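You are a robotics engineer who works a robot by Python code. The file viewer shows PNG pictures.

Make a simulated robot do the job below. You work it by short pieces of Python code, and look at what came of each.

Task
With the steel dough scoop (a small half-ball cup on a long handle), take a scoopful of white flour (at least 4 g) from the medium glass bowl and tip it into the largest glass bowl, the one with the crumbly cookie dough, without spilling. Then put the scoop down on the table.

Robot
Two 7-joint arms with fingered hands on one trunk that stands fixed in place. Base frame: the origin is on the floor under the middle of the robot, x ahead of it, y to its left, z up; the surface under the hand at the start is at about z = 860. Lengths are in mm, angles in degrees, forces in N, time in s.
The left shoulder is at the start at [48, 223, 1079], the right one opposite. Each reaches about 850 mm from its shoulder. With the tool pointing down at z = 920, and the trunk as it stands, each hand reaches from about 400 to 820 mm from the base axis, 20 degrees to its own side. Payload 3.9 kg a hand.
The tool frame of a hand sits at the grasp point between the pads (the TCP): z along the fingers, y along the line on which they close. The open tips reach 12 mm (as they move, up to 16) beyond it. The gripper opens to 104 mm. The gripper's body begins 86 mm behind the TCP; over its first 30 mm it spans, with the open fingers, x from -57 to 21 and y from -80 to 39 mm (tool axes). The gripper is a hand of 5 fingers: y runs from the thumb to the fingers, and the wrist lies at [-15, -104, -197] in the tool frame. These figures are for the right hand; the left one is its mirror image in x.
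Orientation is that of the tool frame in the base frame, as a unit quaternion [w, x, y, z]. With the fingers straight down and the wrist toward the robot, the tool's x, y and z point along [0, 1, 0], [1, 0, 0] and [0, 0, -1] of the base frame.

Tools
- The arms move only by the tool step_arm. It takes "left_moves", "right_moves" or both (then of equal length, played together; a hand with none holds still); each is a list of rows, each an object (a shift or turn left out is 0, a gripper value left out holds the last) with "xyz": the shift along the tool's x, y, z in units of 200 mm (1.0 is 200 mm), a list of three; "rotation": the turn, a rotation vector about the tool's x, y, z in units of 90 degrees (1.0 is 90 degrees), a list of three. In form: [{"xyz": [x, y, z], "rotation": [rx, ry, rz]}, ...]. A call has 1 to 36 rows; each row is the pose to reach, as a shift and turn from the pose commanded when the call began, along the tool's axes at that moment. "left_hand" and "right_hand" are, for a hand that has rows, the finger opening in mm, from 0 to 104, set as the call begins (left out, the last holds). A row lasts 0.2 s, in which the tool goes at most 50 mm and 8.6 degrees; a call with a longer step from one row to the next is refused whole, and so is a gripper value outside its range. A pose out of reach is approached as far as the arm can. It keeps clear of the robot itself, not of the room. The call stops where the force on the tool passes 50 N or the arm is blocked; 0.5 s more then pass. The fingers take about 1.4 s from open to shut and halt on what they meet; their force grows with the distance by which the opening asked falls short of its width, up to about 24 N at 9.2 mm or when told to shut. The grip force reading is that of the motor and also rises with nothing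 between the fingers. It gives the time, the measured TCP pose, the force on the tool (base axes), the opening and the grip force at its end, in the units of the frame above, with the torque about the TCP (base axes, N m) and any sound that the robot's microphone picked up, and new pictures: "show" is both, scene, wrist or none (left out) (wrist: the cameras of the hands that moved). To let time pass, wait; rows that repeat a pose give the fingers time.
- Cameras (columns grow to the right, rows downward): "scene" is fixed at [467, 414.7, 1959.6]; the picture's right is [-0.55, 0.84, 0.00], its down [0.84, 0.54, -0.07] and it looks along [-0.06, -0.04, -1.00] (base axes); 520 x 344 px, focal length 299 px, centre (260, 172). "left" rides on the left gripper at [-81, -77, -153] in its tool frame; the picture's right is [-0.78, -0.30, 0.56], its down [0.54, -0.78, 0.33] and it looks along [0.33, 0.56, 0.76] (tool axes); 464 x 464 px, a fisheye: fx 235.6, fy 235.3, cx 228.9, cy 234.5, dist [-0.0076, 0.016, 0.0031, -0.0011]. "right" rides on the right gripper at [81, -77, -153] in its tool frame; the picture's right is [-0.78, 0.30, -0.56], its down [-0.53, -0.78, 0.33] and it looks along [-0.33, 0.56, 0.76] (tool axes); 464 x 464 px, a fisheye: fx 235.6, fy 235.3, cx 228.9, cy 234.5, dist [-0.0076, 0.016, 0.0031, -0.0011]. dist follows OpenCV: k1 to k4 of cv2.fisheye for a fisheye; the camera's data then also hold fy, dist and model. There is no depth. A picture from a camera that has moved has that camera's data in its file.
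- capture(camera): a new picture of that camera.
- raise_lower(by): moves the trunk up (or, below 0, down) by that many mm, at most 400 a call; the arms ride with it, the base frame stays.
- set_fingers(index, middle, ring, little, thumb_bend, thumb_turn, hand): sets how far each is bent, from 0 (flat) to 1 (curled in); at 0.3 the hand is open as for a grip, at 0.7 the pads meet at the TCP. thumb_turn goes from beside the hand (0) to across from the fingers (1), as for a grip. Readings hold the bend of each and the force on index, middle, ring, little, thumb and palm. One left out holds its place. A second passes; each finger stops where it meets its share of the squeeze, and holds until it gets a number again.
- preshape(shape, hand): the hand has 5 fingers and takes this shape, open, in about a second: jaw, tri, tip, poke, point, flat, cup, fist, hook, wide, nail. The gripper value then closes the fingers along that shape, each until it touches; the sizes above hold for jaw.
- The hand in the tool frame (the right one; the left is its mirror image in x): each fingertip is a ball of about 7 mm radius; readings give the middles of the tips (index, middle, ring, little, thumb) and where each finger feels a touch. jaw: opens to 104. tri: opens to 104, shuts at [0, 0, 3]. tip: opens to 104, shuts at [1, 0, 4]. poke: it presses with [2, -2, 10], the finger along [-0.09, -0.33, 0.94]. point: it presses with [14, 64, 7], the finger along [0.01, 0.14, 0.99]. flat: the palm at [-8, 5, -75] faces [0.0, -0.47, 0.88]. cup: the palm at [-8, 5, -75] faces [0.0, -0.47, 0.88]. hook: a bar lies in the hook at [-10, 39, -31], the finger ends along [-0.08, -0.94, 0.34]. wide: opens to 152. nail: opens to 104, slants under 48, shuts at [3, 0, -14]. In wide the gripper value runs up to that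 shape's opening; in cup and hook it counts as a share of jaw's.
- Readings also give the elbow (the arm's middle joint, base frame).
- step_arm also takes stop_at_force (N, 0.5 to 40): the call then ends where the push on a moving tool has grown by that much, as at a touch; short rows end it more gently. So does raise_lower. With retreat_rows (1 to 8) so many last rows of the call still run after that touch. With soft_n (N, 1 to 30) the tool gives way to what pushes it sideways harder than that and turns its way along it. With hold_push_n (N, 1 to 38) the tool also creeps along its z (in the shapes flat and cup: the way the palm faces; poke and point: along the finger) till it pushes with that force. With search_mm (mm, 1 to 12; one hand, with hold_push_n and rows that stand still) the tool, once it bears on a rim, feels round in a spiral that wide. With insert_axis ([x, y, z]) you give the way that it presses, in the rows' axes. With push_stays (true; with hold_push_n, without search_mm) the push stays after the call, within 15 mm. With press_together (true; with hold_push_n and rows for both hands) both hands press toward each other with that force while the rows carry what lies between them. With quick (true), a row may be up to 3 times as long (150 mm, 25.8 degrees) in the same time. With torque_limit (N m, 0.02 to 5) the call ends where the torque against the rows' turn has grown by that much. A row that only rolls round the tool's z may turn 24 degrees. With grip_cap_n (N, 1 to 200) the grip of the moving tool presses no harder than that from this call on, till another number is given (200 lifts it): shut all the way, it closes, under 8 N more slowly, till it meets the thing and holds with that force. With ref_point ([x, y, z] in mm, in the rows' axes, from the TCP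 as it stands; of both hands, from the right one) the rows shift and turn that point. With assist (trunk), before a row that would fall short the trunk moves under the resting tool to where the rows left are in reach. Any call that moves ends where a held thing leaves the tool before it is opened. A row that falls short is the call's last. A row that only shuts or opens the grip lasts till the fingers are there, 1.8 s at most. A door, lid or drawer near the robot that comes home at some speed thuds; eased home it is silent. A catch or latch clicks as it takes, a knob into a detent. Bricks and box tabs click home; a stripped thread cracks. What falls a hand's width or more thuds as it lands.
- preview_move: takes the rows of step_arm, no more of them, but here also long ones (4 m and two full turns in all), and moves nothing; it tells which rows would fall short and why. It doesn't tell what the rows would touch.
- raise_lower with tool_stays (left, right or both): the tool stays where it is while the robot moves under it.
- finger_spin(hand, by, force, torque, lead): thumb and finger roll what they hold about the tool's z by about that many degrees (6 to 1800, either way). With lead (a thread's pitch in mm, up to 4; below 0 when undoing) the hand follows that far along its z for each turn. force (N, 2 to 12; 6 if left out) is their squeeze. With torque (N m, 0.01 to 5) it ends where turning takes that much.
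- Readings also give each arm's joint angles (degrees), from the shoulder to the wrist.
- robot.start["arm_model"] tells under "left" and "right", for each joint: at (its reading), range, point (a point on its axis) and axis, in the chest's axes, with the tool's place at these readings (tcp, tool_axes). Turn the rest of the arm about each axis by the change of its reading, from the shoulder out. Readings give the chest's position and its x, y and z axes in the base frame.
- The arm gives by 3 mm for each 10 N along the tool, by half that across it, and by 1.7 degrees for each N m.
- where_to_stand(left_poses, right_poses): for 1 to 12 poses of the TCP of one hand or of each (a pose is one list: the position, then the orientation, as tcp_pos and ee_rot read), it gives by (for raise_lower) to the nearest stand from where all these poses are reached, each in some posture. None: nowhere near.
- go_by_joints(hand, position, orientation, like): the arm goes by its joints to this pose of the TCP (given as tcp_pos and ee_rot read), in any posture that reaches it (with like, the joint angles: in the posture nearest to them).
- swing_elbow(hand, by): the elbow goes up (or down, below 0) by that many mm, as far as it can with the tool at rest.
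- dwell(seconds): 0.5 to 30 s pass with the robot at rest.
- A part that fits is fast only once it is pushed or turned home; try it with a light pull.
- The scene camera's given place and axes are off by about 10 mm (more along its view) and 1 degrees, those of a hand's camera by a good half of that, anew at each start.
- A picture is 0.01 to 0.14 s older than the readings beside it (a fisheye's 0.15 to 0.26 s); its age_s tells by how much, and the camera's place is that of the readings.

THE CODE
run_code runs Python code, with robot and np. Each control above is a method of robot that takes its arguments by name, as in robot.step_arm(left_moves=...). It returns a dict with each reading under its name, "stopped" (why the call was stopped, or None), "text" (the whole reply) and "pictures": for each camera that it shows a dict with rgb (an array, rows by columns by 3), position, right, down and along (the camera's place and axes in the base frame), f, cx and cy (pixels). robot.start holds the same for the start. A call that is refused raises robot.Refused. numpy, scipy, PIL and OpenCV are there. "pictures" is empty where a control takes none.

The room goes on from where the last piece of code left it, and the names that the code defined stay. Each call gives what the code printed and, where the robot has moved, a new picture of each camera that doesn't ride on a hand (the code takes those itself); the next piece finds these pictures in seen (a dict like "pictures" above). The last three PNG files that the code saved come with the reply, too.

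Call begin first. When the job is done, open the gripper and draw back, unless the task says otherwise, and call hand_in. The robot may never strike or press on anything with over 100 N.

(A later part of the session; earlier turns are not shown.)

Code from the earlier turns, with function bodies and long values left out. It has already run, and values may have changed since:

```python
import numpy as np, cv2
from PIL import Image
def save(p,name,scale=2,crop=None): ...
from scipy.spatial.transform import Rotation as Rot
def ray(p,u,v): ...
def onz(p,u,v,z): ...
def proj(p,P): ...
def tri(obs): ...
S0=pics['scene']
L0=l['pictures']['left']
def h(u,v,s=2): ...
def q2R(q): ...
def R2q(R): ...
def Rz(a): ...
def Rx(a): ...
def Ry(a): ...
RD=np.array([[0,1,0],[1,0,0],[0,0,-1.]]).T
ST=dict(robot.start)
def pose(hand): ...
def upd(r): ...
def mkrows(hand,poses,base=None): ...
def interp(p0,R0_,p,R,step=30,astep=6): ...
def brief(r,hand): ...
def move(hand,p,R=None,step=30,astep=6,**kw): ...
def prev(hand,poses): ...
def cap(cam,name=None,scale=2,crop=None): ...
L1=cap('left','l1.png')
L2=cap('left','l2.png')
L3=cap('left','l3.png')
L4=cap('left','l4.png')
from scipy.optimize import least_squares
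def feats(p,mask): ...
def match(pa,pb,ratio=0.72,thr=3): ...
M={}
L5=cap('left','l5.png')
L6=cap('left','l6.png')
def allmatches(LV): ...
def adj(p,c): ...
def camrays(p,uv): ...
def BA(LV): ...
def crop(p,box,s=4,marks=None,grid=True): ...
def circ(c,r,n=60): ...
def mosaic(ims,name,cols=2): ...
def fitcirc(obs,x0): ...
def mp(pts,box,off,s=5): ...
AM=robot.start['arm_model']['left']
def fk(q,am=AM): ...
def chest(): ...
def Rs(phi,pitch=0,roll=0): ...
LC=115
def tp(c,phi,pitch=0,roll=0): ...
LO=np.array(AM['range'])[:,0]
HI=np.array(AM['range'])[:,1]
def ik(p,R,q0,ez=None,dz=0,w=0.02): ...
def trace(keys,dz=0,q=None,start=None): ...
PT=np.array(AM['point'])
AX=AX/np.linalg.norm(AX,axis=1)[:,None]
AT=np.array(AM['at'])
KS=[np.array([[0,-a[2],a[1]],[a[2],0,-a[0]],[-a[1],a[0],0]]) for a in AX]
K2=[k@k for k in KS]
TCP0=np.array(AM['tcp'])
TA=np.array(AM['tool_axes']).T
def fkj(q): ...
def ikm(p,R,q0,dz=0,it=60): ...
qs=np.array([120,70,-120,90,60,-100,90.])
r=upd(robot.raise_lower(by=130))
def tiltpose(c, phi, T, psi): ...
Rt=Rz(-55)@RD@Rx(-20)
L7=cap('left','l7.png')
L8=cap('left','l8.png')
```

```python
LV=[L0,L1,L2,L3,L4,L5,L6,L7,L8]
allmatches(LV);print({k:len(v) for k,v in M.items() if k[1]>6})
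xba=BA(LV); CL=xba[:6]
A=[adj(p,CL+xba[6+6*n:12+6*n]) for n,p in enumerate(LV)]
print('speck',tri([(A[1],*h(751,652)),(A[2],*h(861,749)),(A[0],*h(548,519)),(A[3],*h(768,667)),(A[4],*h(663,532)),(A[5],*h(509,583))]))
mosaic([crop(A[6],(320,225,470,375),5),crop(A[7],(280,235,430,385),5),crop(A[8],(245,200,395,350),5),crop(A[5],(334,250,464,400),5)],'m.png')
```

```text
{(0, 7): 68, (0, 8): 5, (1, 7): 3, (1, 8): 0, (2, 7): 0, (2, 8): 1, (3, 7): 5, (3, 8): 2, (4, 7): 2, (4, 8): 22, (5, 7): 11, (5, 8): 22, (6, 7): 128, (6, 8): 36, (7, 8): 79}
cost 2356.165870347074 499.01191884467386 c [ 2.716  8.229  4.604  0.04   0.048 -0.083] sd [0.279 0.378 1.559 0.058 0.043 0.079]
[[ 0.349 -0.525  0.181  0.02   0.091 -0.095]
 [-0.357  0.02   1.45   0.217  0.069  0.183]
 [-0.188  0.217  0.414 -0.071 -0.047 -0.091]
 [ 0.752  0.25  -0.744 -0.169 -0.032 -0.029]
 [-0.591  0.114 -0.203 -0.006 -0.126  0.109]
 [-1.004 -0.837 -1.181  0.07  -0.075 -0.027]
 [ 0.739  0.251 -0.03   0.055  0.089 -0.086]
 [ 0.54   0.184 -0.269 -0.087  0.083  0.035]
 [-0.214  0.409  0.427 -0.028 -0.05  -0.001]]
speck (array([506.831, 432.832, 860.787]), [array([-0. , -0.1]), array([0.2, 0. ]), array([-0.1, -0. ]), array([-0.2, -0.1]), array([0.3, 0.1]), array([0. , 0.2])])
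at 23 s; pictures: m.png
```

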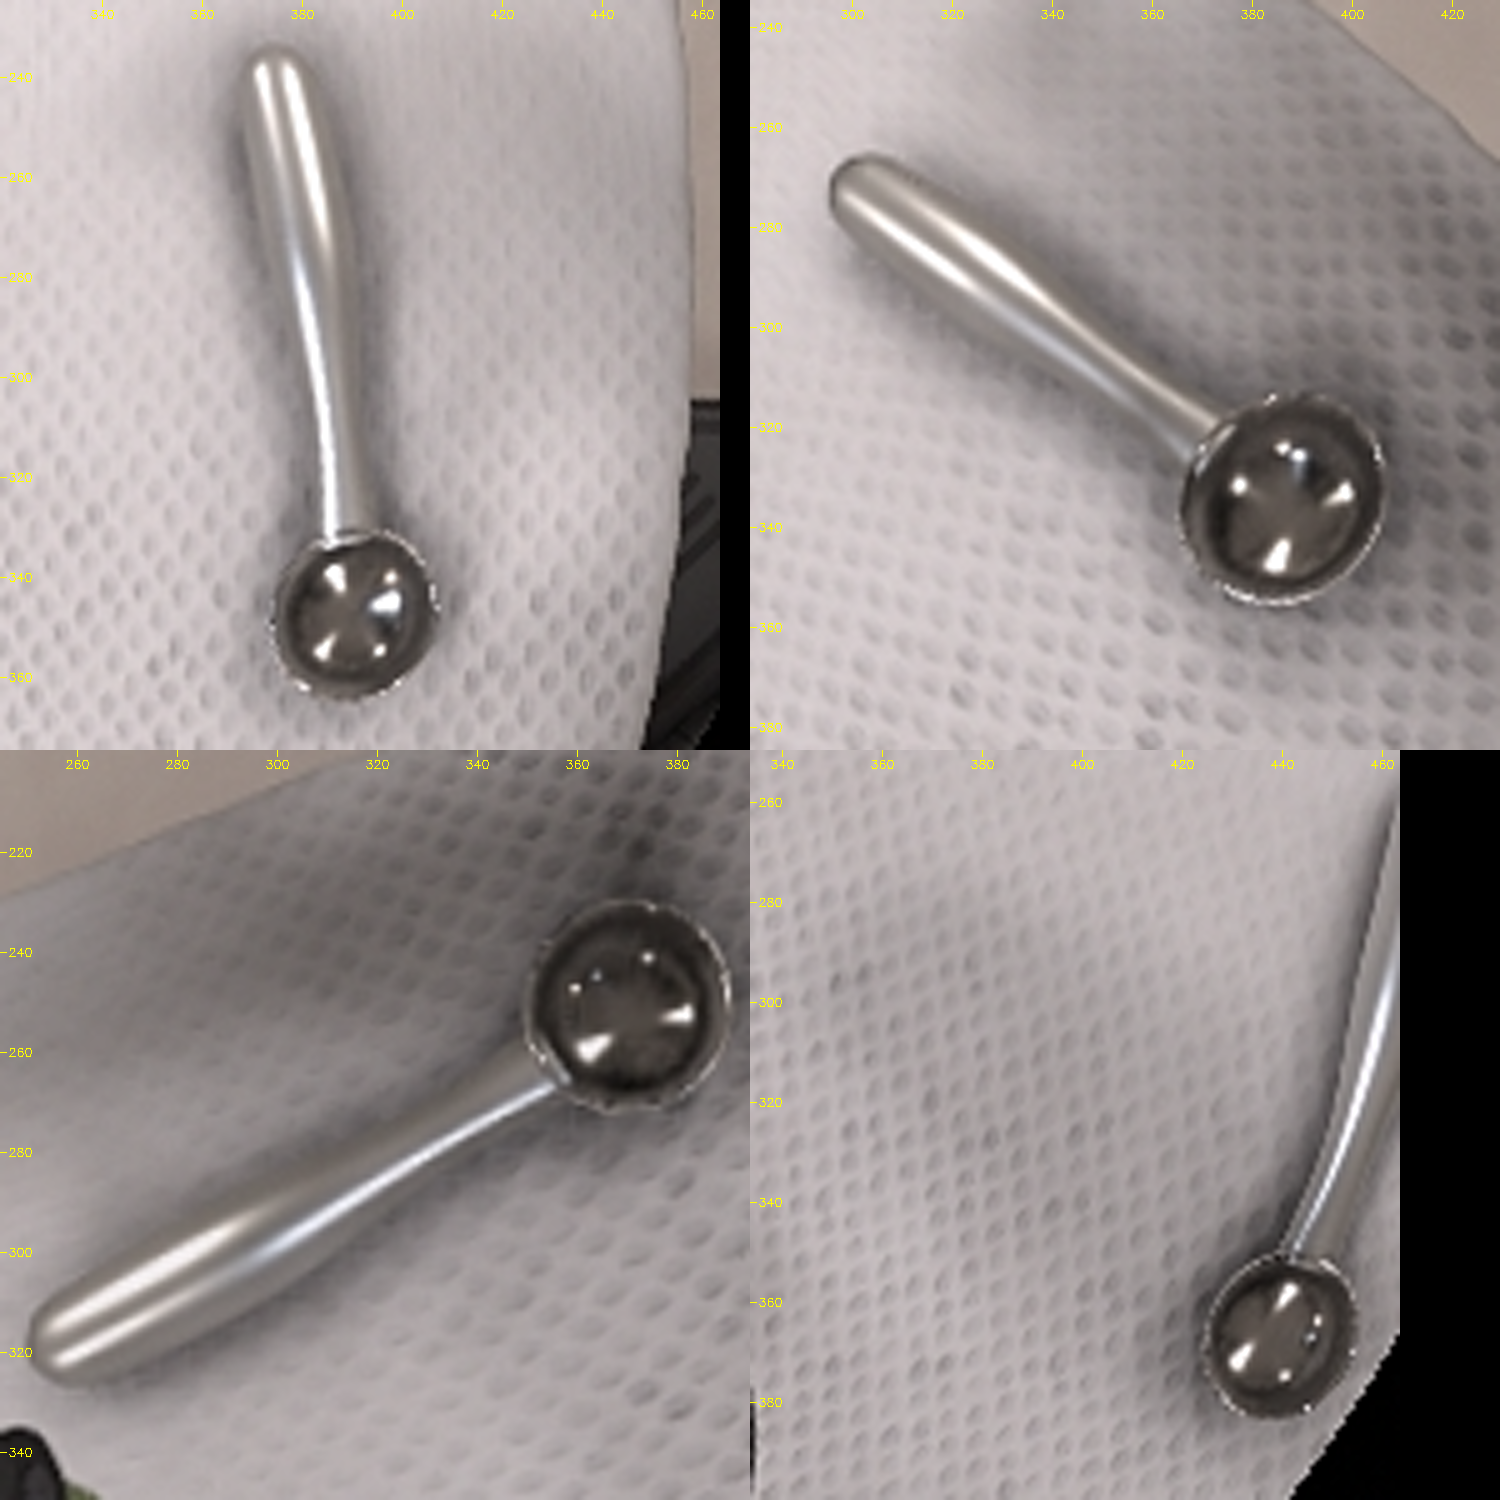

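```python
cupobs=[(A[6],mp([(365,531),(415,550),(437,605),(410,668),(345,699),(295,682),(274,625),(295,560)],(320,225),(0,0))),
(A[7],mp([(1300,393),(1360,420),(1385,485),(1350,567),(1270,604),(1210,580),(1180,510),(1215,428)],(280,235),(750,0))),
(A[8],mp([(640,900),(705,930),(731,995),(700,1075),(620,1111),(555,1083),(526,1010),(555,935)],(245,200),(0,750))),
(A[5],mp([(1283,1253),(1338,1275),(1356,1330),(1330,1392),(1272,1418),(1222,1395),(1204,1345),(1225,1280)],(334,250),(750,750)))]
def fitc3(obs,x0):
    def res(x):
        n=np.array([x[4],x[5],1]);n/=np.linalg.norm(n);o=[]
        for p,pts in obs:
            for a in pts:
                d=ray(p,*a);P=p['position']+d*((x[:3]-p['position'])@n)/(d@n);o.append(np.linalg.norm(P-x[:3])-x[3])
        return np.array(o)
    s=least_squares(res,x0);return s.x,np.round(s.fun,1),np.sqrt(np.diag(np.linalg.inv(s.jac.T@s.jac)))*np.std(s.fun)
print(fitc3(cupobs,[341,136,880,20,0,0]))
print('end ball',tri([(A[6],*mp([(274,76)],(320,225),(0,0))[0]),(A[7],*mp([(868,192)],(280,235),(750,0))[0]),(A[8],*mp([(72,1343)],(245,200),(0,750))[0])]))
print('neck',tri([(A[6],*mp([(345,520)],(320,225),(0,0))[0]),(A[7],*mp([(1195,432)],(280,235),(750,0))[0]),(A[8],*mp([(520,1083)],(245,200),(0,750))[0])]))
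for a,b in (((245,1200),(290,1287)),((140,1258),(180,1345)),((420,1110),(445,1165))):
    P=[onz(A[8],*mp([x],(245,200),(0,750))[0],872) for x in (a,b)];print(P,np.linalg.norm(P[0]-P[1]))
r=upd(robot.preshape(shape='tri',hand='left'));print(r['left_fingertips'],r['left_bend'])
```

```text
(array([342.908, 137.347, 881.675,  23.08 ,   0.123,   0.046]), array([-0.5,  0.3,  0.1, -0.8, -0.3,  0.4, -0.9, -0.1,  0.1,  0.2,  0.2,
       -0.1,  0.1, -0. ,  0.5,  0.5,  0.4,  0.9,  0.2, -1.1, -0.5,  0.2,
        0.4,  0.3, -0. , -0.7, -0.9, -0.3, -0.1, -0.1,  0.2,  1.5]), array([0.173, 0.185, 0.711, 0.12 , 0.039, 0.045]))
end ball (array([477.582,  57.789, 869.278]), [array([0.4, 0.3]), array([-0.1,  0.3]), array([-0.4,  0.2])])
neck (array([366.558, 123.36 , 877.898]), [array([ 0.1, -1.3]), array([-0.3,  0.2]), array([ 1.3, -1. ])])
[array([422.632,  77.294, 872.   ]), array([433.972,  98.658, 872.   ])] 24.18702185094542
[array([448.645,  62.04 , 872.   ]), array([460.257,  83.475, 872.   ])] 24.378278023892666
[array([383.703, 103.421, 872.   ]), array([391.787, 115.3  , 872.   ])] 14.369528705208136
[[-8.4, 57.9, 3.4], [9.2, 59.0, 4.1], [24.5, -7.3, -51.9], [35.6, -9.4, -55.5], [0.0, -58.5, 2.2]] [0.31, 0.3, 0.93, 0.92, 0.3, 0.97]
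at 24 s; pictures: scene
```

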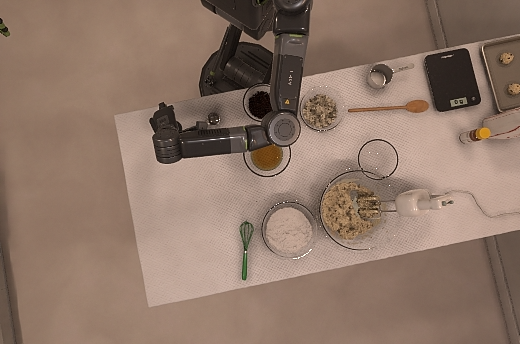

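```python
def hold(hand,n=3,**kw):
    return upd(robot.step_arm(**{hand+'_moves':[dict(xyz=[0,0,0],rotation=[0,0,0])]*n},**kw))
for w in (20,32,48):
    r=hold('left',6,left_hand=w);print(w,r['left_gripper_width'],r['left_fingertips'])
G=np.array([438.8,80.7,871.8]);RG=Rs(149.45,-4)
move('left',G+[0,0,50],RG)
L9=cap('left');a9=adj(L9,CL)
ax=np.array([[477.6,57.8,869.3]])+np.linspace(0,1,14)[:,None]*(np.array([342.9,137.3,879.6])-[477.6,57.8,869.3])
p,R=pose('left');tips=np.array(ST['left_fingertips'])@R.T+p
Image.fromarray(crop(a9,(160,150,420,360),5,[(ax,(255,0,0)),(circ([342.9,137.3,881.7],23),(0,255,0)),(tips,(255,0,255))])).save('m.png')
print(tips)
```

```text
20 19.1 [[-8.1, 17.1, 4.0], [9.0, 16.8, 3.7], [25.2, -6.7, -54.5], [35.7, -7.5, -62.0], [0.7, -17.4, 2.2]]
32 30.9 [[-8.5, 23.0, 3.8], [8.2, 23.3, 3.7], [25.2, -6.7, -54.5], [35.7, -7.5, -62.0], [-0.6, -23.5, 2.7]]
48 46.1 [[-8.3, 31.5, 4.3], [9.0, 30.3, 3.5], [25.2, -6.7, -54.5], [35.7, -7.5, -62.0], [-0.3, -32.2, 2.9]]
t 31.4 stopped None pos [438.4, 79.8, 919.8] F [-0.7, -1.0, 0.3] w 46.1 J [66.0, 27.2, -69.7, 76.9, 103.5, -86.8, -74.5] elb [289.2, 356.5, 1106.2]
 err [-0.4 -0.9 -2. ] 0.4
[[414.88   57.174 915.995]
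 [430.356  49.316 915.637]
 [466.49   70.667 972.504]
 [476.315  65.705 979.285]
 [454.509 107.692 916.999]]
at 32 s; pictures: scene, m.png
```

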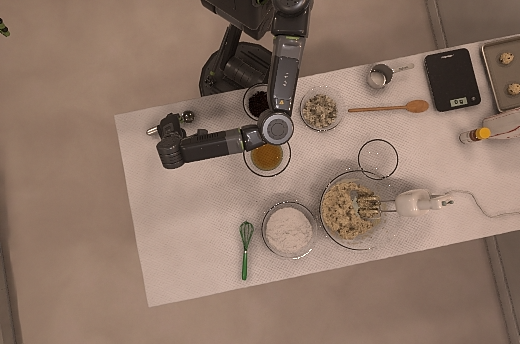

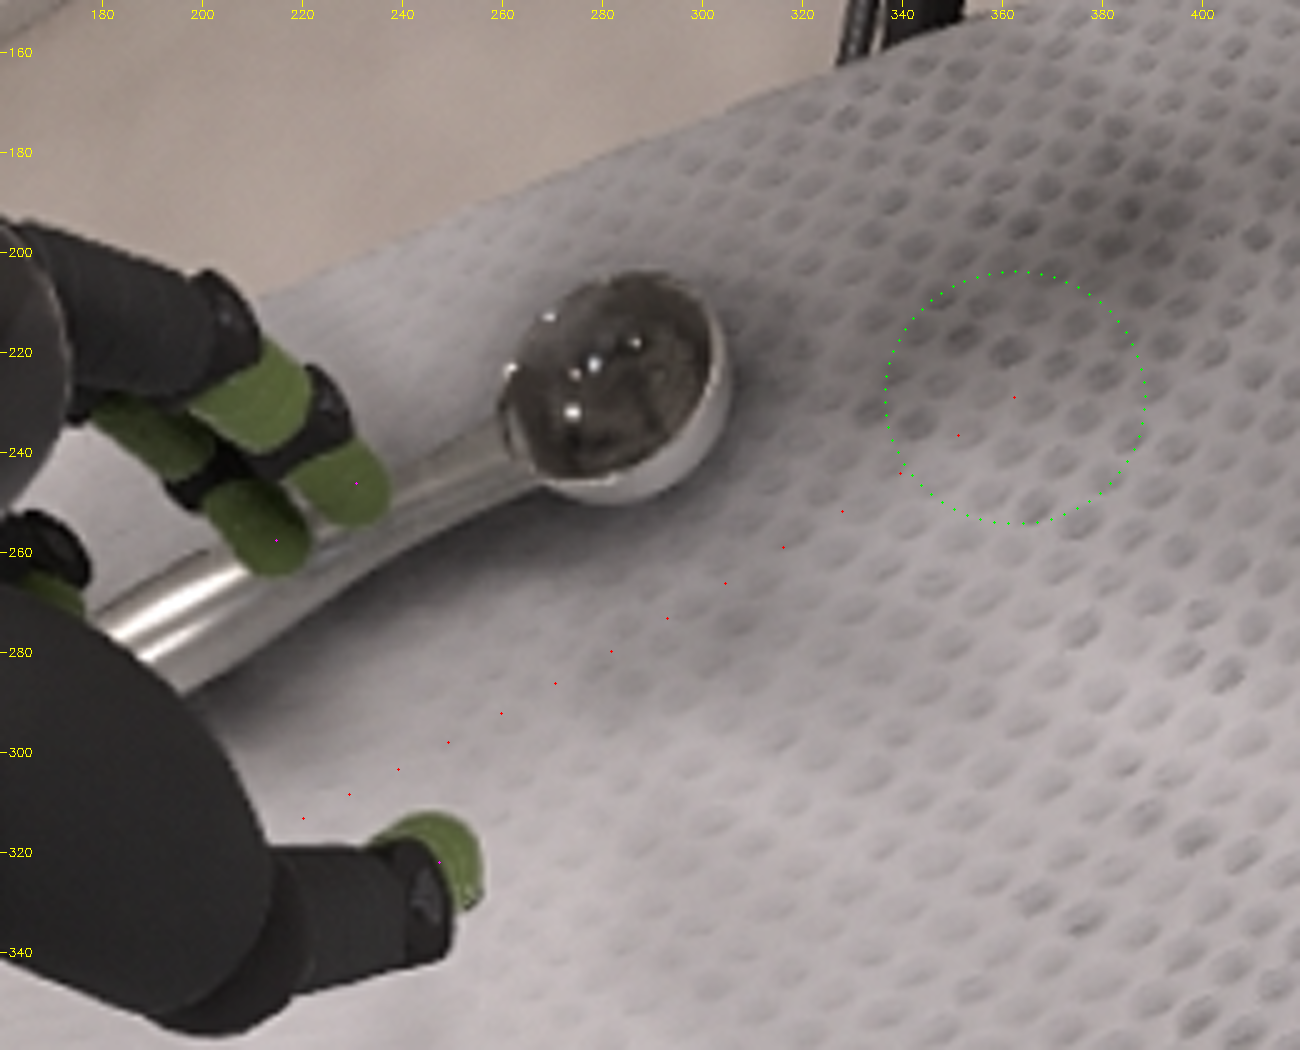

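```python
print(r['text'])
s1=cap('scene')
r=upd(robot.dwell(seconds=2));print(r['text'])
L10=cap('left','l10.png');s2=cap('scene')
mosaic([crop(S0,(110,70,290,200),4),crop(seen['scene'],(110,70,290,200),4),crop(s1,(110,70,290,200),4),crop(s2,(110,70,290,200),4)],'m.png')
```

```text
time_s: 30.2
left_tcp_pos: [436.3, 76.2, 991.7]
left_ee_rot: [0.001, 0.964, -0.266, 0.001]
left_wrist_force: [-0.5, 0.2, 0.3]
left_mean force: [0.11, -0.24, 0.11]
left_torque: [0.0, 0.01, 0.0]
left_gripper_width: 46.1
left_grasp_force: 0.0
left_shape: tri
left_bend: [0.52, 0.51, 0.95, 0.96, 0.53, 1.0]
left_finger forces: [0.0, 0.0, 0.1, 0.0, 0.0, 0.1]
left_fingertips: [[-8.3, 31.5, 4.3], [9.0, 30.3, 3.5], [25.2, -6.7, -54.5], [35.7, -7.5, -62.0], [-0.3, -32.2, 2.9]]
left_joint angles: [71.5, 30.3, -67.0, 84.2, 107.0, -87.9, -69.3]
left_elbow: [294.0, 371.1, 1139.4]
right_tcp_pos: [429.5, -301.3, 1260.0]
right_ee_rot: [-0.001, 0.707, 0.707, 0.001]
right_wrist_force: [0.5, 0.4, -0.2]
right_mean force: [-0.09, -0.16, -0.14]
right_torque: [0.0, 0.04, -0.02]
right_gripper_width: 103.6
right_grasp_force: 0.1
right_shape: jaw
right_bend: [0.3, 0.3, 0.3, 0.3, 0.3, 0.97]
right_finger forces: [0.1, 0.0, 0.0, 0.0, 0.0, 0.0]
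right_fingertips: [[5.4, 58.6, 2.4], [-11.0, 59.2, 4.0], [-28.2, 59.2, 0.2], [-43.0, 56.5, -19.1], [0.3, -59.0, 2.1]]
right_joint angles: [98.6, 61.0, -53.5, 109.4, -99.7, 104.0, -137.1]
right_elbow: [181.3, -502.7, 1266.3]
left joints allow a turn about the tool's z of: [110.0, -220.0]
trunk travel left (down, up): [-340.0, 51.0]
chest position: [-24.5, -1.6, 1226.7]
chest axes: [[0.9999, 0.0, -0.0117], [0.0, 1.0, 0.0009], [0.0117, -0.0009, 0.9999]]
time_s: 33.8
left_tcp_pos: [438.9, 79.7, 919.7]
left_ee_rot: [-0.01, 0.964, -0.265, -0.033]
left_wrist_force: [0.0, -0.3, 0.0]
left_mean force: [-0.03, -0.13, -0.18]
left_torque: [-0.03, -0.01, 0.02]
left_gripper_width: 46.1
left_grasp_force: 0.0
left_shape: tri
left_bend: [0.52, 0.51, 0.95, 0.96, 0.53, 1.0]
left_finger forces: [0.0, 0.0, 0.0, 0.0, 0.1, 0.0]
left_fingertips: [[-8.3, 31.5, 4.3], [9.0, 30.3, 3.5], [25.2, -6.7, -54.5], [35.7, -7.5, -62.0], [-0.3, -32.2, 2.9]]
left_joint angles: [66.0, 27.2, -69.7, 76.8, 103.4, -86.7, -74.6]
left_elbow: [289.2, 356.5, 1106.2]
right_tcp_pos: [429.5, -301.4, 1260.0]
right_ee_rot: [-0.001, 0.707, 0.707, 0.001]
right_wrist_force: [0.7, -0.4, 0.5]
right_mean force: [0.03, 0.14, -0.06]
right_torque: [0.02, 0.01, 0.01]
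right_gripper_width: 103.6
right_grasp_force: 0.1
right_shape: jaw
right_bend: [0.3, 0.3, 0.3, 0.3, 0.3, 0.97]
right_finger forces: [0.0, 0.0, 0.0, 0.0, 0.0, 0.0]
right_fingertips: [[5.4, 58.6, 2.4], [-11.0, 59.2, 4.0], [-28.2, 59.2, 0.2], [-43.0, 56.5, -19.1], [0.3, -59.0, 2.1]]
right_joint angles: [98.6, 61.0, -53.5, 109.4, -99.7, 104.0, -137.1]
right_elbow: [181.3, -502.7, 1266.3]
trunk travel left (down, up): [-340.0, 51.0]
chest position: [-24.4, -1.7, 1226.7]
chest axes: [[0.9999, 0.0, -0.0117], [0.0, 1.0, 0.0009], [0.0117, -0.0009, 0.9999]]
at 34 s; pictures: scene, l10.png, m.png
```

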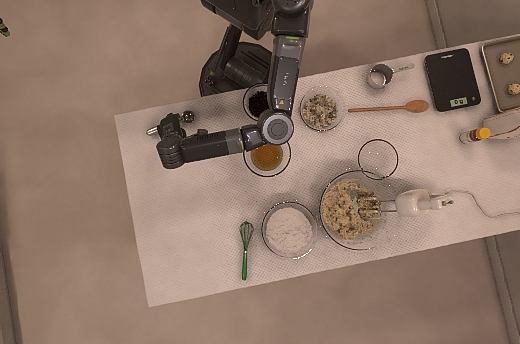

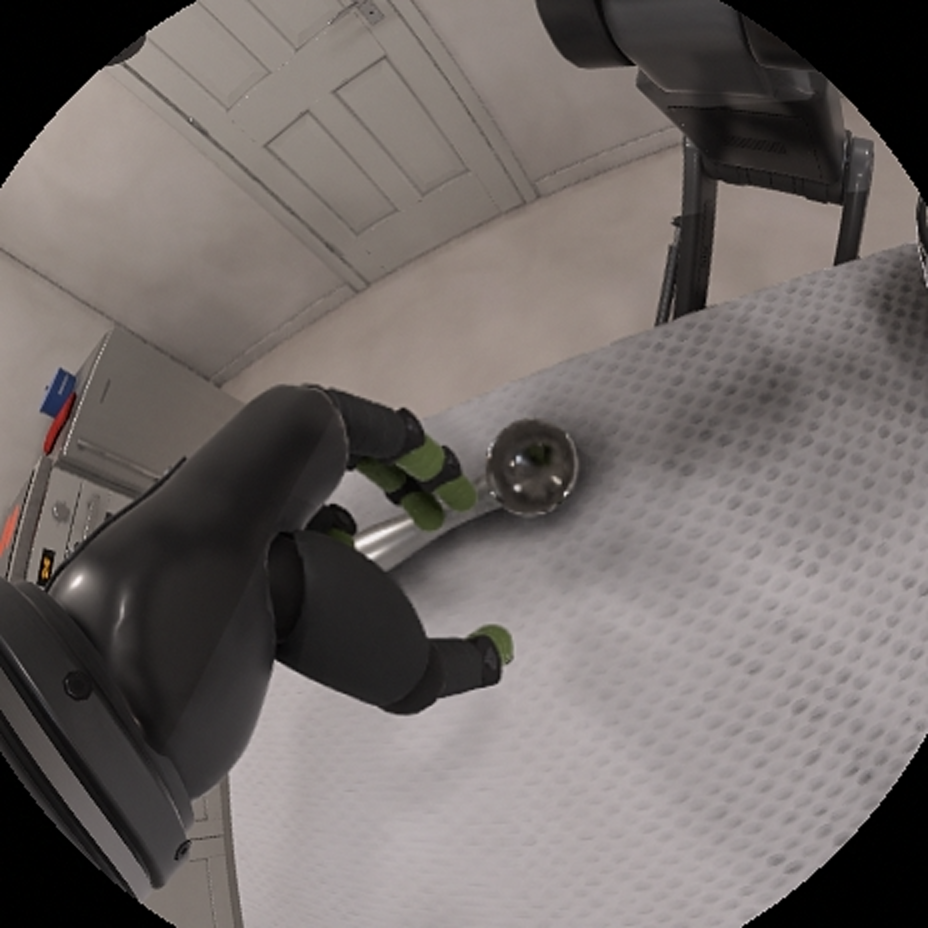

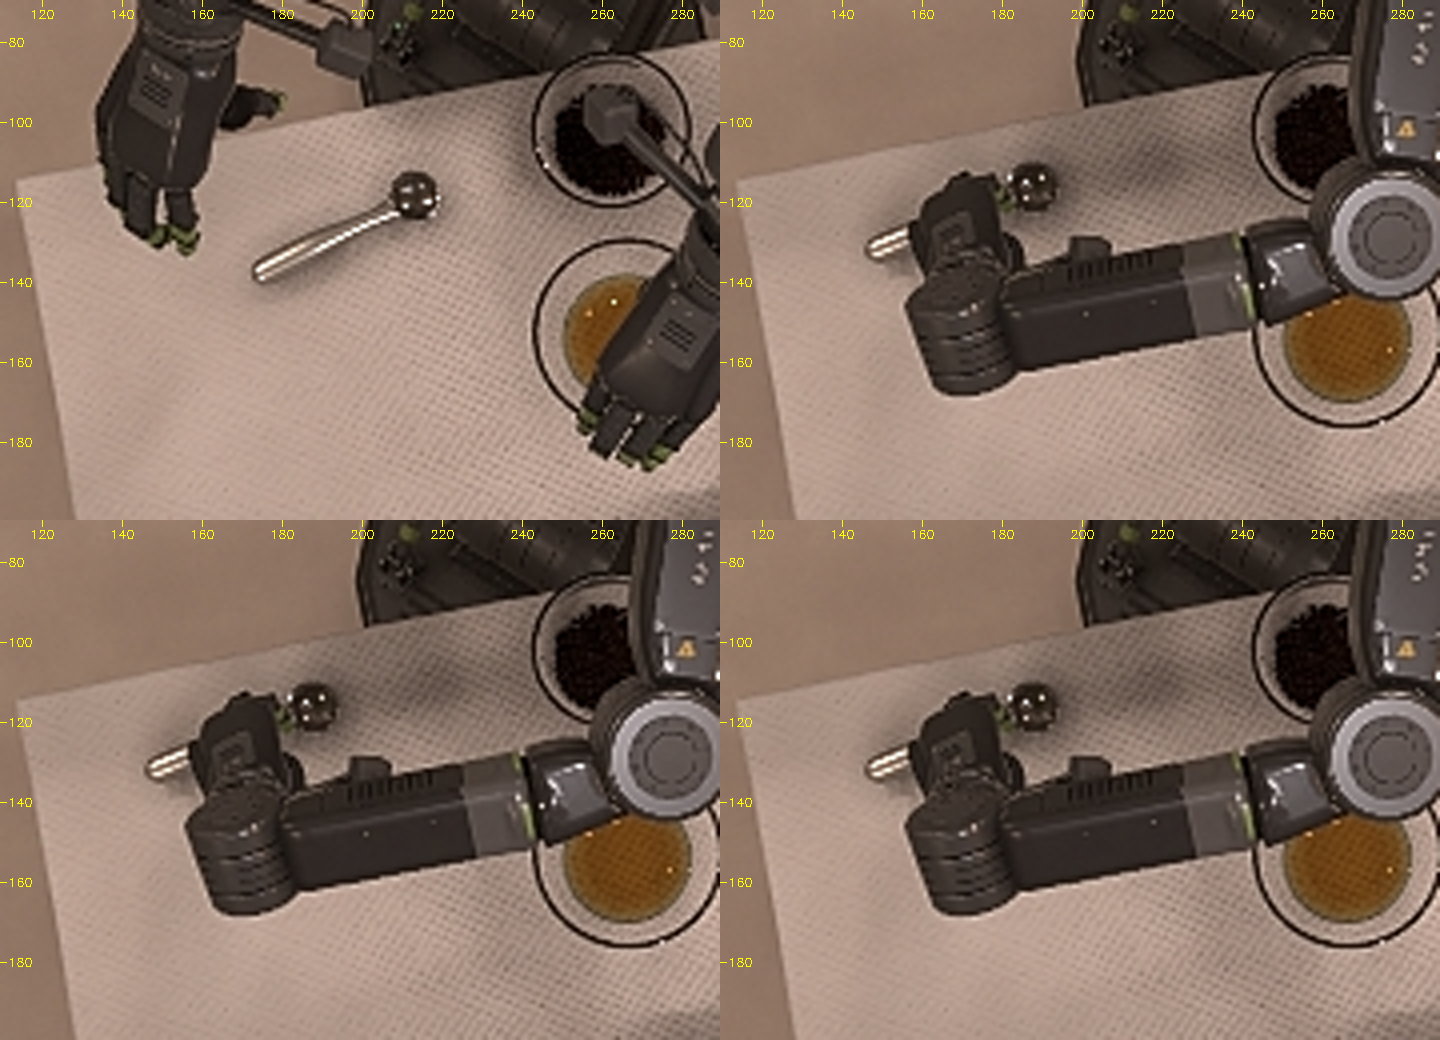

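```python
print(onz(s2,187.5,116,882),onz(s2,147,132,870),onz(S0,213,118,882),onz(S0,174,137.5,870))
move('left',[470,10,985],Rs(150))
upd(robot.dwell(seconds=4))
L11=cap('left');upd(robot.dwell(seconds=0.5));L11b=cap('left');upd(robot.dwell(seconds=0.5));L11c=cap('left')
move('left',[520,60,1010],Rs(190)@Rx(-15))
L12=cap('left')
mosaic([crop(x,(235,190,415,360),4) for x in (L11,L11b,L11c)]+[crop(L12,(235,190,415,360),4)],'m.png')
save(L12,'l12.png')
```

```text
[372.882  36.243 882.   ] [503.193 -59.724 870.   ] [328.09  118.791 882.   ] [465.802  35.456 870.   ]
t 35.8 stopped None pos [474.3, 9.9, 986.3] F [0.6, 0.2, 0.5] w 46.1 J [74.1, 17.3, -68.4, 69.3, 104.6, -87.1, -70.6] elb [317.7, 305.2, 1143.5]
 err [ 4.3 -0.1  1.3] 0.3
t 42.9 stopped None pos [516.0, 63.9, 1010.3] F [0.6, -0.3, 0.1] w 46.1 J [65.7, 35.4, -59.8, 84.7, 101.7, -61.7, -43.6] elb [268.7, 397.2, 1117.2]
 err [-4.   3.9  0.3] 0.2
at 43 s; pictures: scene, m.png, l12.png
```

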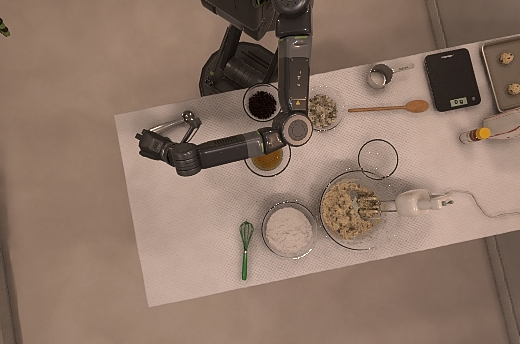

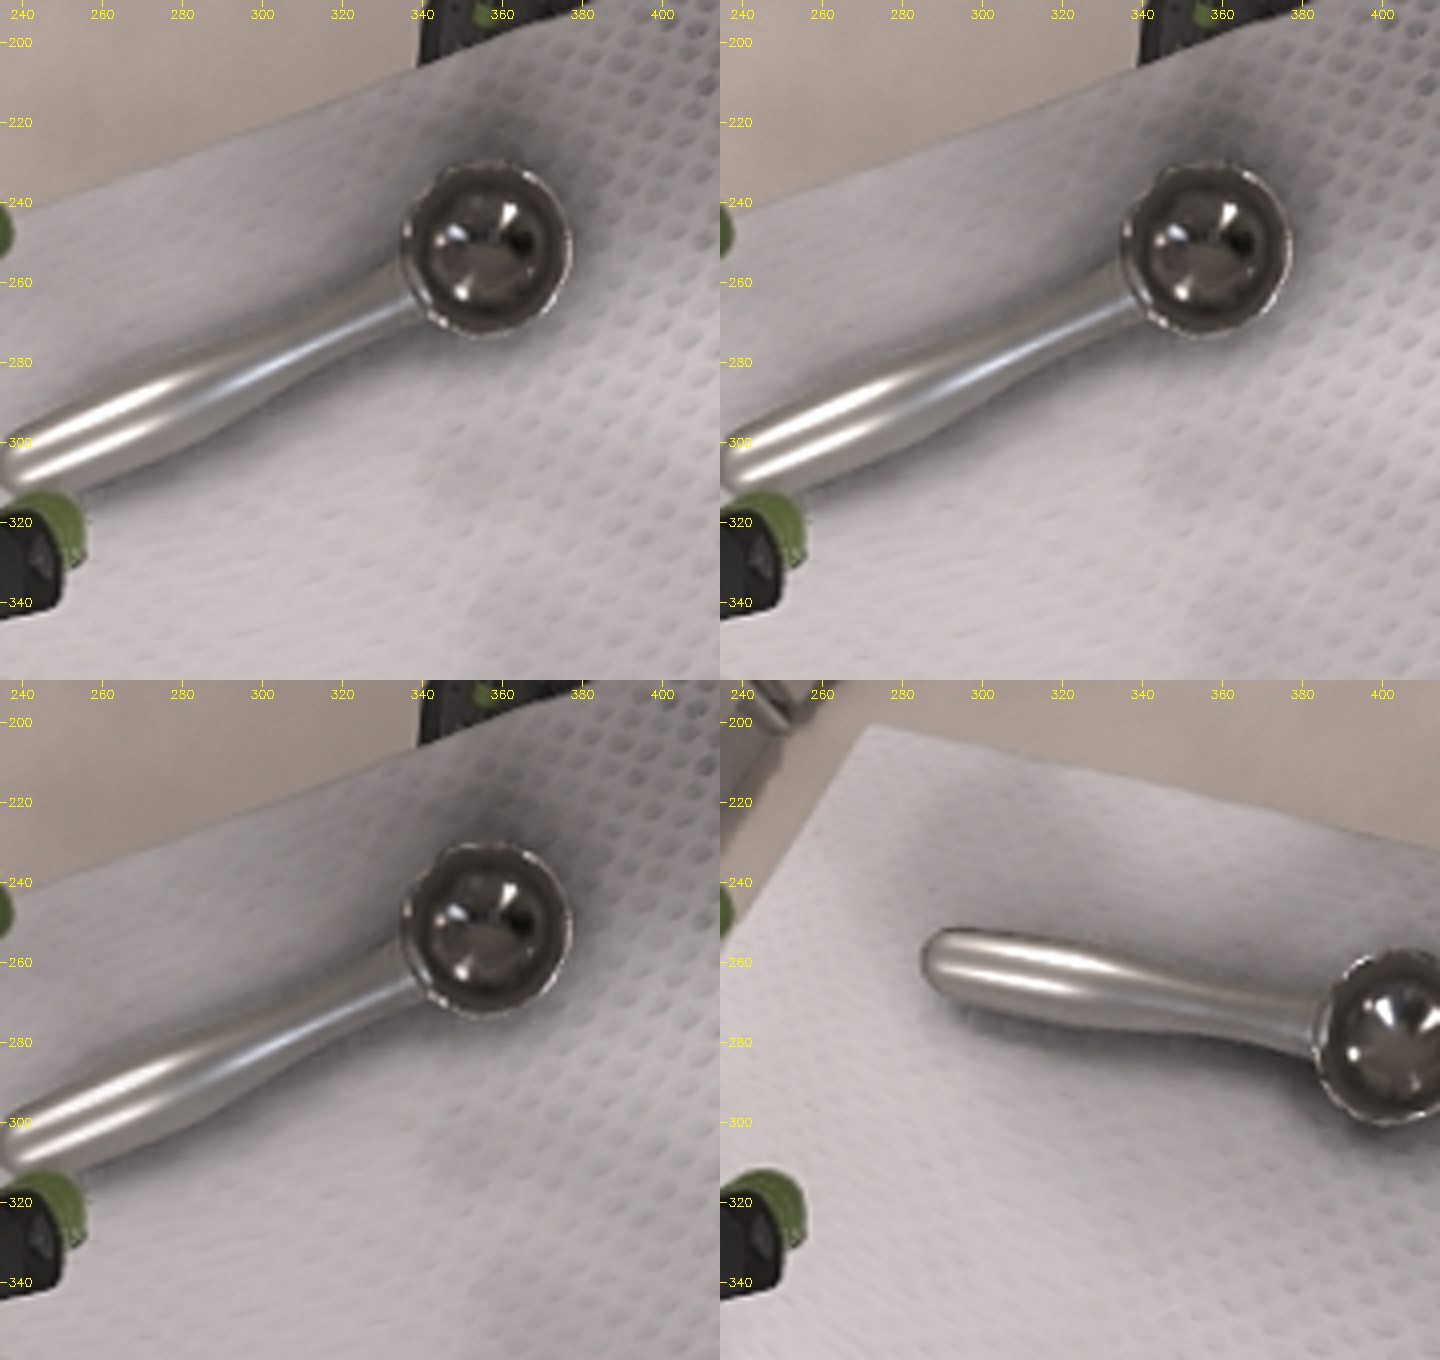

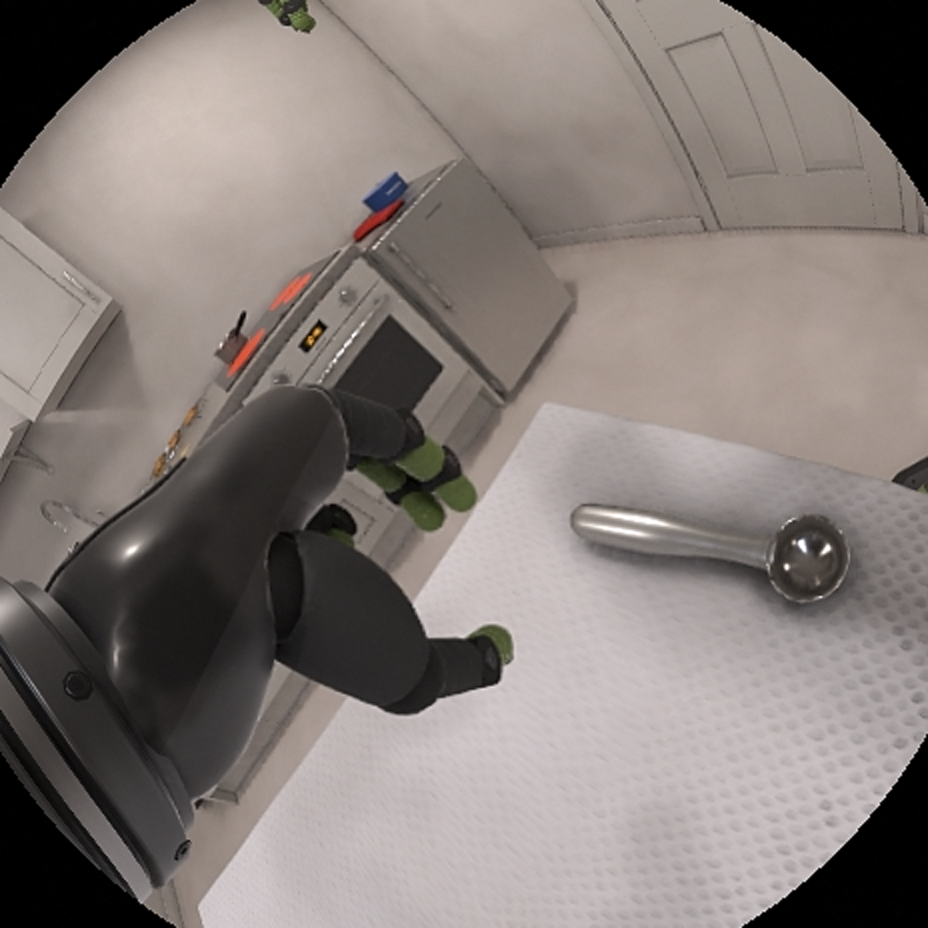

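```python
a11=adj(L11c,CL);a12=adj(L12,CL)
bx=(235,190)
o=[(a11,mp([(495,843),(550,870),(572,928),(548,990),(480,1018),(425,992),(402,935),(428,868)],bx,(0,680),4)),
   (a12,[h(*a) for a in [(812,515),(849,556),(803,601),(767,560)]]+mp([(1345,970),(1335,1097)],bx,(720,680),4))]
x=fitc3(o,[385,55,880,23,0,0]);print(x)
C=x[0][:3]
E=onz(a12,*mp([(955,962)],bx,(720,680),4)[0],869.3);print(E)
print(onz(a11,*mp([(38,1135)],bx,(0,680),4)[0],869.3))
for a,b in (((110,1060),(150,1145)),((170,1035),(210,1118))):
    P=[onz(a11,*mp([x],bx,(0,680),4)[0],872) for x in (a,b)];print((P[0]+P[1])/2,np.linalg.norm(P[0]-P[1]))
d=(C-E)[:2];PH=np.degrees(np.arctan2(d[1],d[0]));print(PH,np.linalg.norm(d));d/=np.linalg.norm(d)
G=np.array([*(E[:2]+45*d),871.8]);RG=Rs(PH,-4);print(G)
move('left',G+[0,0,45],RG)
L13=cap('left');a13=adj(L13,CL)
ax=E+np.linspace(0,1,14)[:,None]*(np.array([C[0],C[1],879.6])-E)
p,R=pose('left');tips=np.array(ST['left_fingertips'])@R.T+p
Image.fromarray(crop(a13,(160,150,420,360),5,[(ax,(255,0,0)),(circ(C,23),(0,255,0)),(tips,(255,0,255))])).save('m.png')
```

```text
(array([388.215,  57.592, 886.879,  23.255,   0.123,   0.086]), array([ 0.2,  0.3,  0.2, -0.2, -0.3, -0.1,  0.1,  0.4, -0.7, -0.5,  0.3,
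       -0. ,  0.2,  0.1]), array([0.31 , 0.396, 1.388, 0.179, 0.049, 0.046]))
[514.413 -34.802 869.3  ]
[508.854 -35.168 869.3  ]
[481.613 -13.152 872.   ] 30.777411958868125
[464.527  -1.064 872.   ] 29.35967314870876
143.79070876602387 156.40624884353707
[478.105  -8.219 871.8  ]
t 45.2 stopped None pos [478.4, -8.3, 914.8] F [-0.5, -0.2, -0.1] w 46.1 J [70.7, 7.4, -71.6, 51.8, 102.3, -89.7, -84.0] elb [321.8, 245.2, 1123.3]
 err [ 0.3 -0.1 -2. ] 0.2
at 45 s; pictures: scene, m.png
```

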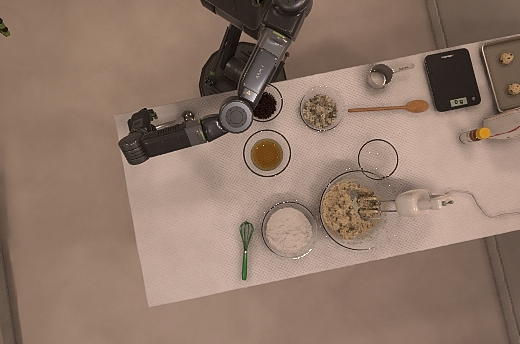

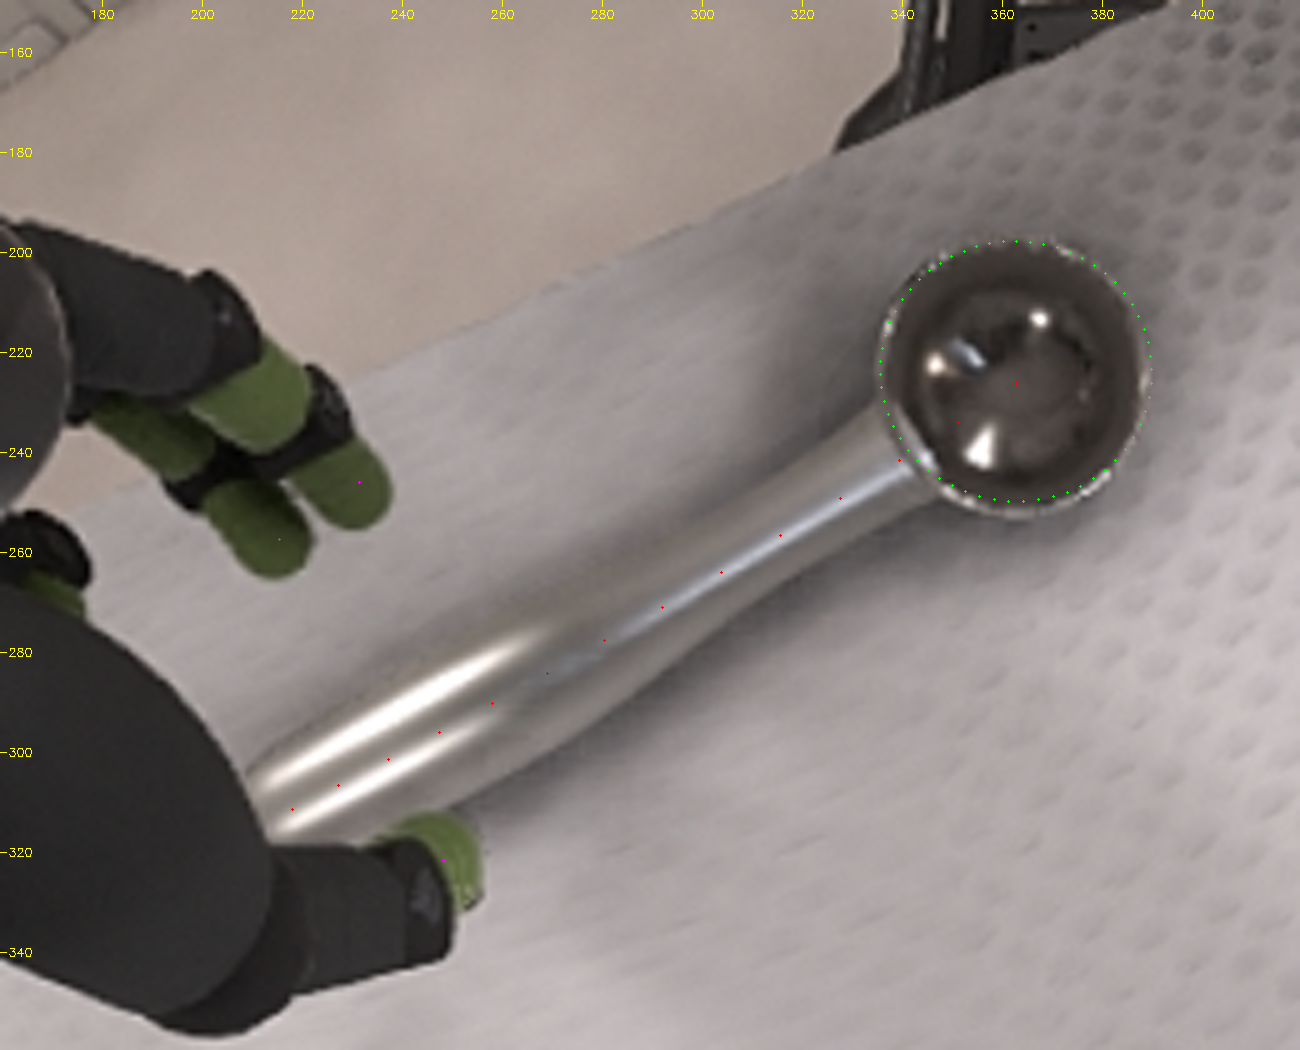

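```python
r=move('left',[G[0]-0.5,G[1]-0.5,884],RG,step=10,stop_at_force=3)
r=move('left',[G[0]-0.5,G[1]-0.5,866],RG,step=2,stop_at_force=2)
print(r['left_finger forces'],r['left_fingertips'])
L14=cap('left');a14=adj(L14,CL)
Image.fromarray(crop(a14,(160,150,420,360),5,[(ax,(255,0,0)),(circ(C,23),(0,255,0))])).save('m.png')
```

```text
t 47.0 stopped None pos [478.9, -10.2, 883.2] F [-0.2, -0.4, -0.4] w 46.1 J [68.4, 5.9, -71.9, 48.3, 100.7, -88.0, -87.1] elb [317.9, 238.5, 1109.3]
 err [ 1.3 -1.5 -0.8] 0.1
t 49.3 stopped stopped in row 9 (left hand): the force on the tool changed by as much as was asked; the commanded pose now lies on the row's line, as far along as the tool got pos [477.6, -8.7, 873.0] F [0.1, -0.7, 0.7] w 46.1 J [67.3, 5.9, -71.9, 47.6, 100.1, -87.4, -88.1] elb [317.4, 236.6, 1102.6]
 err [-0.  0.  7.] 0.2
[0.1, 0.7, 0.1, 0.0, 0.1, 0.0] [[-8.3, 31.5, 4.3], [9.0, 30.3, 3.5], [25.2, -6.7, -54.5], [35.7, -7.5, -62.0], [-0.3, -32.2, 2.9]]
at 49 s; pictures: scene, m.png
```

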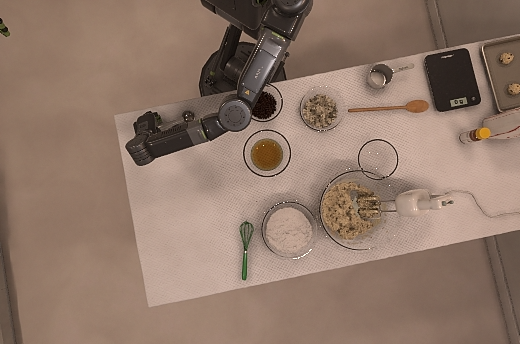

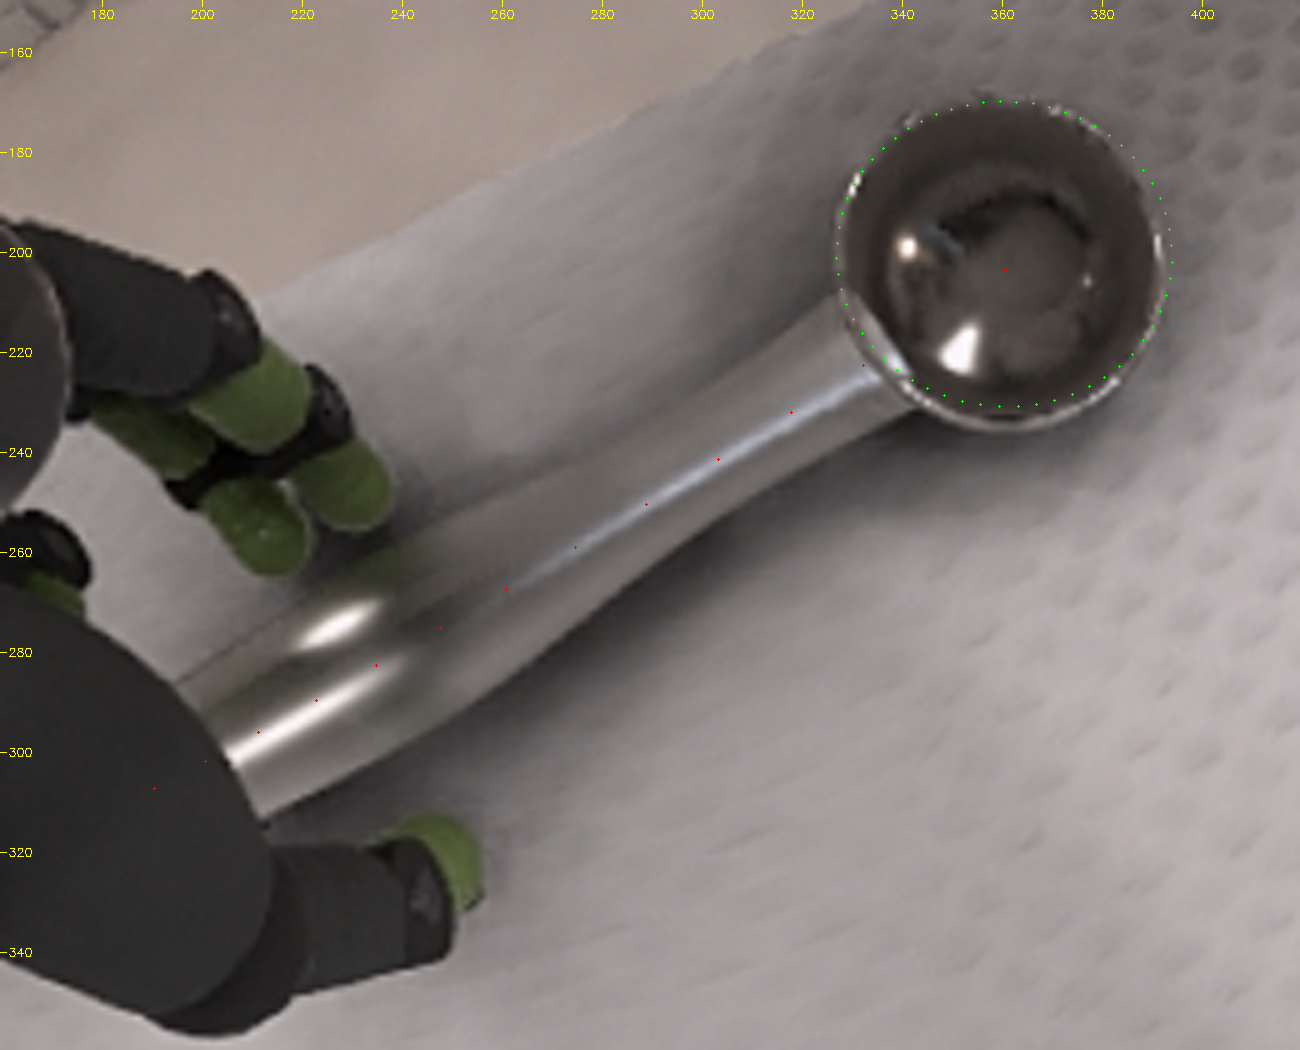

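```python
p,R=pose('left')
r=move('left',p+[0,0,2.5],R)
r=hold('left',5,left_hand=30);print(r['left_gripper_width'],r['left_finger forces'])
r=hold('left',6,left_hand=0);print(r['text'][:900])
L15=cap('left')
p,R=pose('left');PG=(p.copy(),R.copy())
r=move('left',p+[0,0,40],R,step=6)
r=upd(robot.dwell(seconds=1));print(r['text'][:900])
L16=cap('left')
mosaic([crop(L15,(180,140,420,350),3),crop(L16,(180,140,420,350),3)],'m.png')
```

```text
t 50.1 stopped None pos [478.2, -8.2, 875.3] F [-0.5, -0.5, -0.1] w 46.0 J [67.5, 6.2, -72.0, 48.8, 99.8, -87.3, -87.3] elb [316.3, 237.4, 1104.0]
 err [ 0.6  0.5 -0.2] 0.5
26.8 [0.7, 0.0, 0.1, 0.1, 0.4, 0.1]
time_s: 53.8
left_tcp_pos: [478.2, -8.2, 875.0]
left_ee_rot: [-0.013, 0.95, -0.31, -0.031]
left_wrist_force: [0.7, -0.3, -0.8]
left_mean force: [-0.23, -0.17, 0.14]
left_torque: [-0.02, -0.01, 0.01]
left_gripper_width: 21.4
left_grasp_force: 24.1
left_shape: tri
left_bend: [0.63, 0.63, 1.0, 1.0, 0.6, 1.0]
left_finger forces: [10.6, 9.4, 0.0, 0.1, 19.9, 0.0]
left_fingertips: [[-9.3, 16.3, 2.9], [9.9, 17.3, 2.9], [24.5, -5.5, -65.8], [36.9, -5.7, -71.2], [0.1, -18.1, 2.0]]
left_touch: [[-10.7, 13.8, 1.4], [9.3, 13.4, 1.2], -, -, [-0.6, -13.7, 0.6]]
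left_joint angles: [67.5, 6.2, -72.0, 48.8, 99.8, -87.3, -87.3]
left_elbow: [316.3, 237.4, 1104.0]
right_tcp_pos: [428.9, -301.9, 1259.3]
right_ee_rot: [-0.001, 0.707, 0.707, 0.001]
right_wrist_force: [1.0, -0.2, -0.2]
right_mean force: [0.13, 0.03, -0.05]
right_torque: [0.04, 0.01, -0.02]
right_gripper_width: 103.6
right_grasp_force: 0.1
right_
t 55.5 stopped None pos [477.4, -8.4, 915.0] F [-0.7, -0.2, -1.6] w 21.6 J [69.9, 8.0, -70.1, 53.8, 100.6, -90.0, -82.7] elb [320.5, 249.8, 1115.5]
 err [-0.8 -0.2  0. ] 0.1
time_s: 56.5
left_tcp_pos: [477.5, -8.2, 914.6]
left_ee_rot: [-0.013, 0.95, -0.31, -0.031]
left_wrist_force: [-0.2, 0.6, -1.1]
left_mean force: [0.21, -0.14, -1.29]
left_torque: [-0.02, -0.08, 0.02]
left_gripper_width: 21.6
left_grasp_force: 23.7
left_shape: tri
left_bend: [0.63, 0.63, 1.0, 1.0, 0.61, 1.0]
left_finger forces: [10.6, 9.2, 0.0, 0.1, 19.5, 0.0]
left_fingertips: [[-10.4, 16.6, 3.6], [9.9, 17.3, 2.9], [24.5, -5.5, -65.8], [36.9, -5.7, -71.2], [0.1, -18.1, 2.0]]
left_touch: [[-10.1, 12.9, 2.0], [10.3, 12.8, 0.8], -, -, [0.2, -14.7, 1.1]]
left_joint angles: [69.9, 7.9, -70.1, 53.7, 100.6, -90.0, -82.7]
left_elbow: [320.9, 251.5, 1118.6]
right_tcp_pos: [428.9, -301.9, 1259.3]
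right_ee_rot: [-0.001, 0.707, 0.707, 0.001]
right_wrist_force: [-0.4, -0.5, -0.4]
right_mean force: [-0.22, 0.11, -0.11]
right_torque: [-0.02, -0.01, -0.03]
right_gripper_width: 103.6
right_grasp_force: 0.0
at 57 s; pictures: scene, m.png
```

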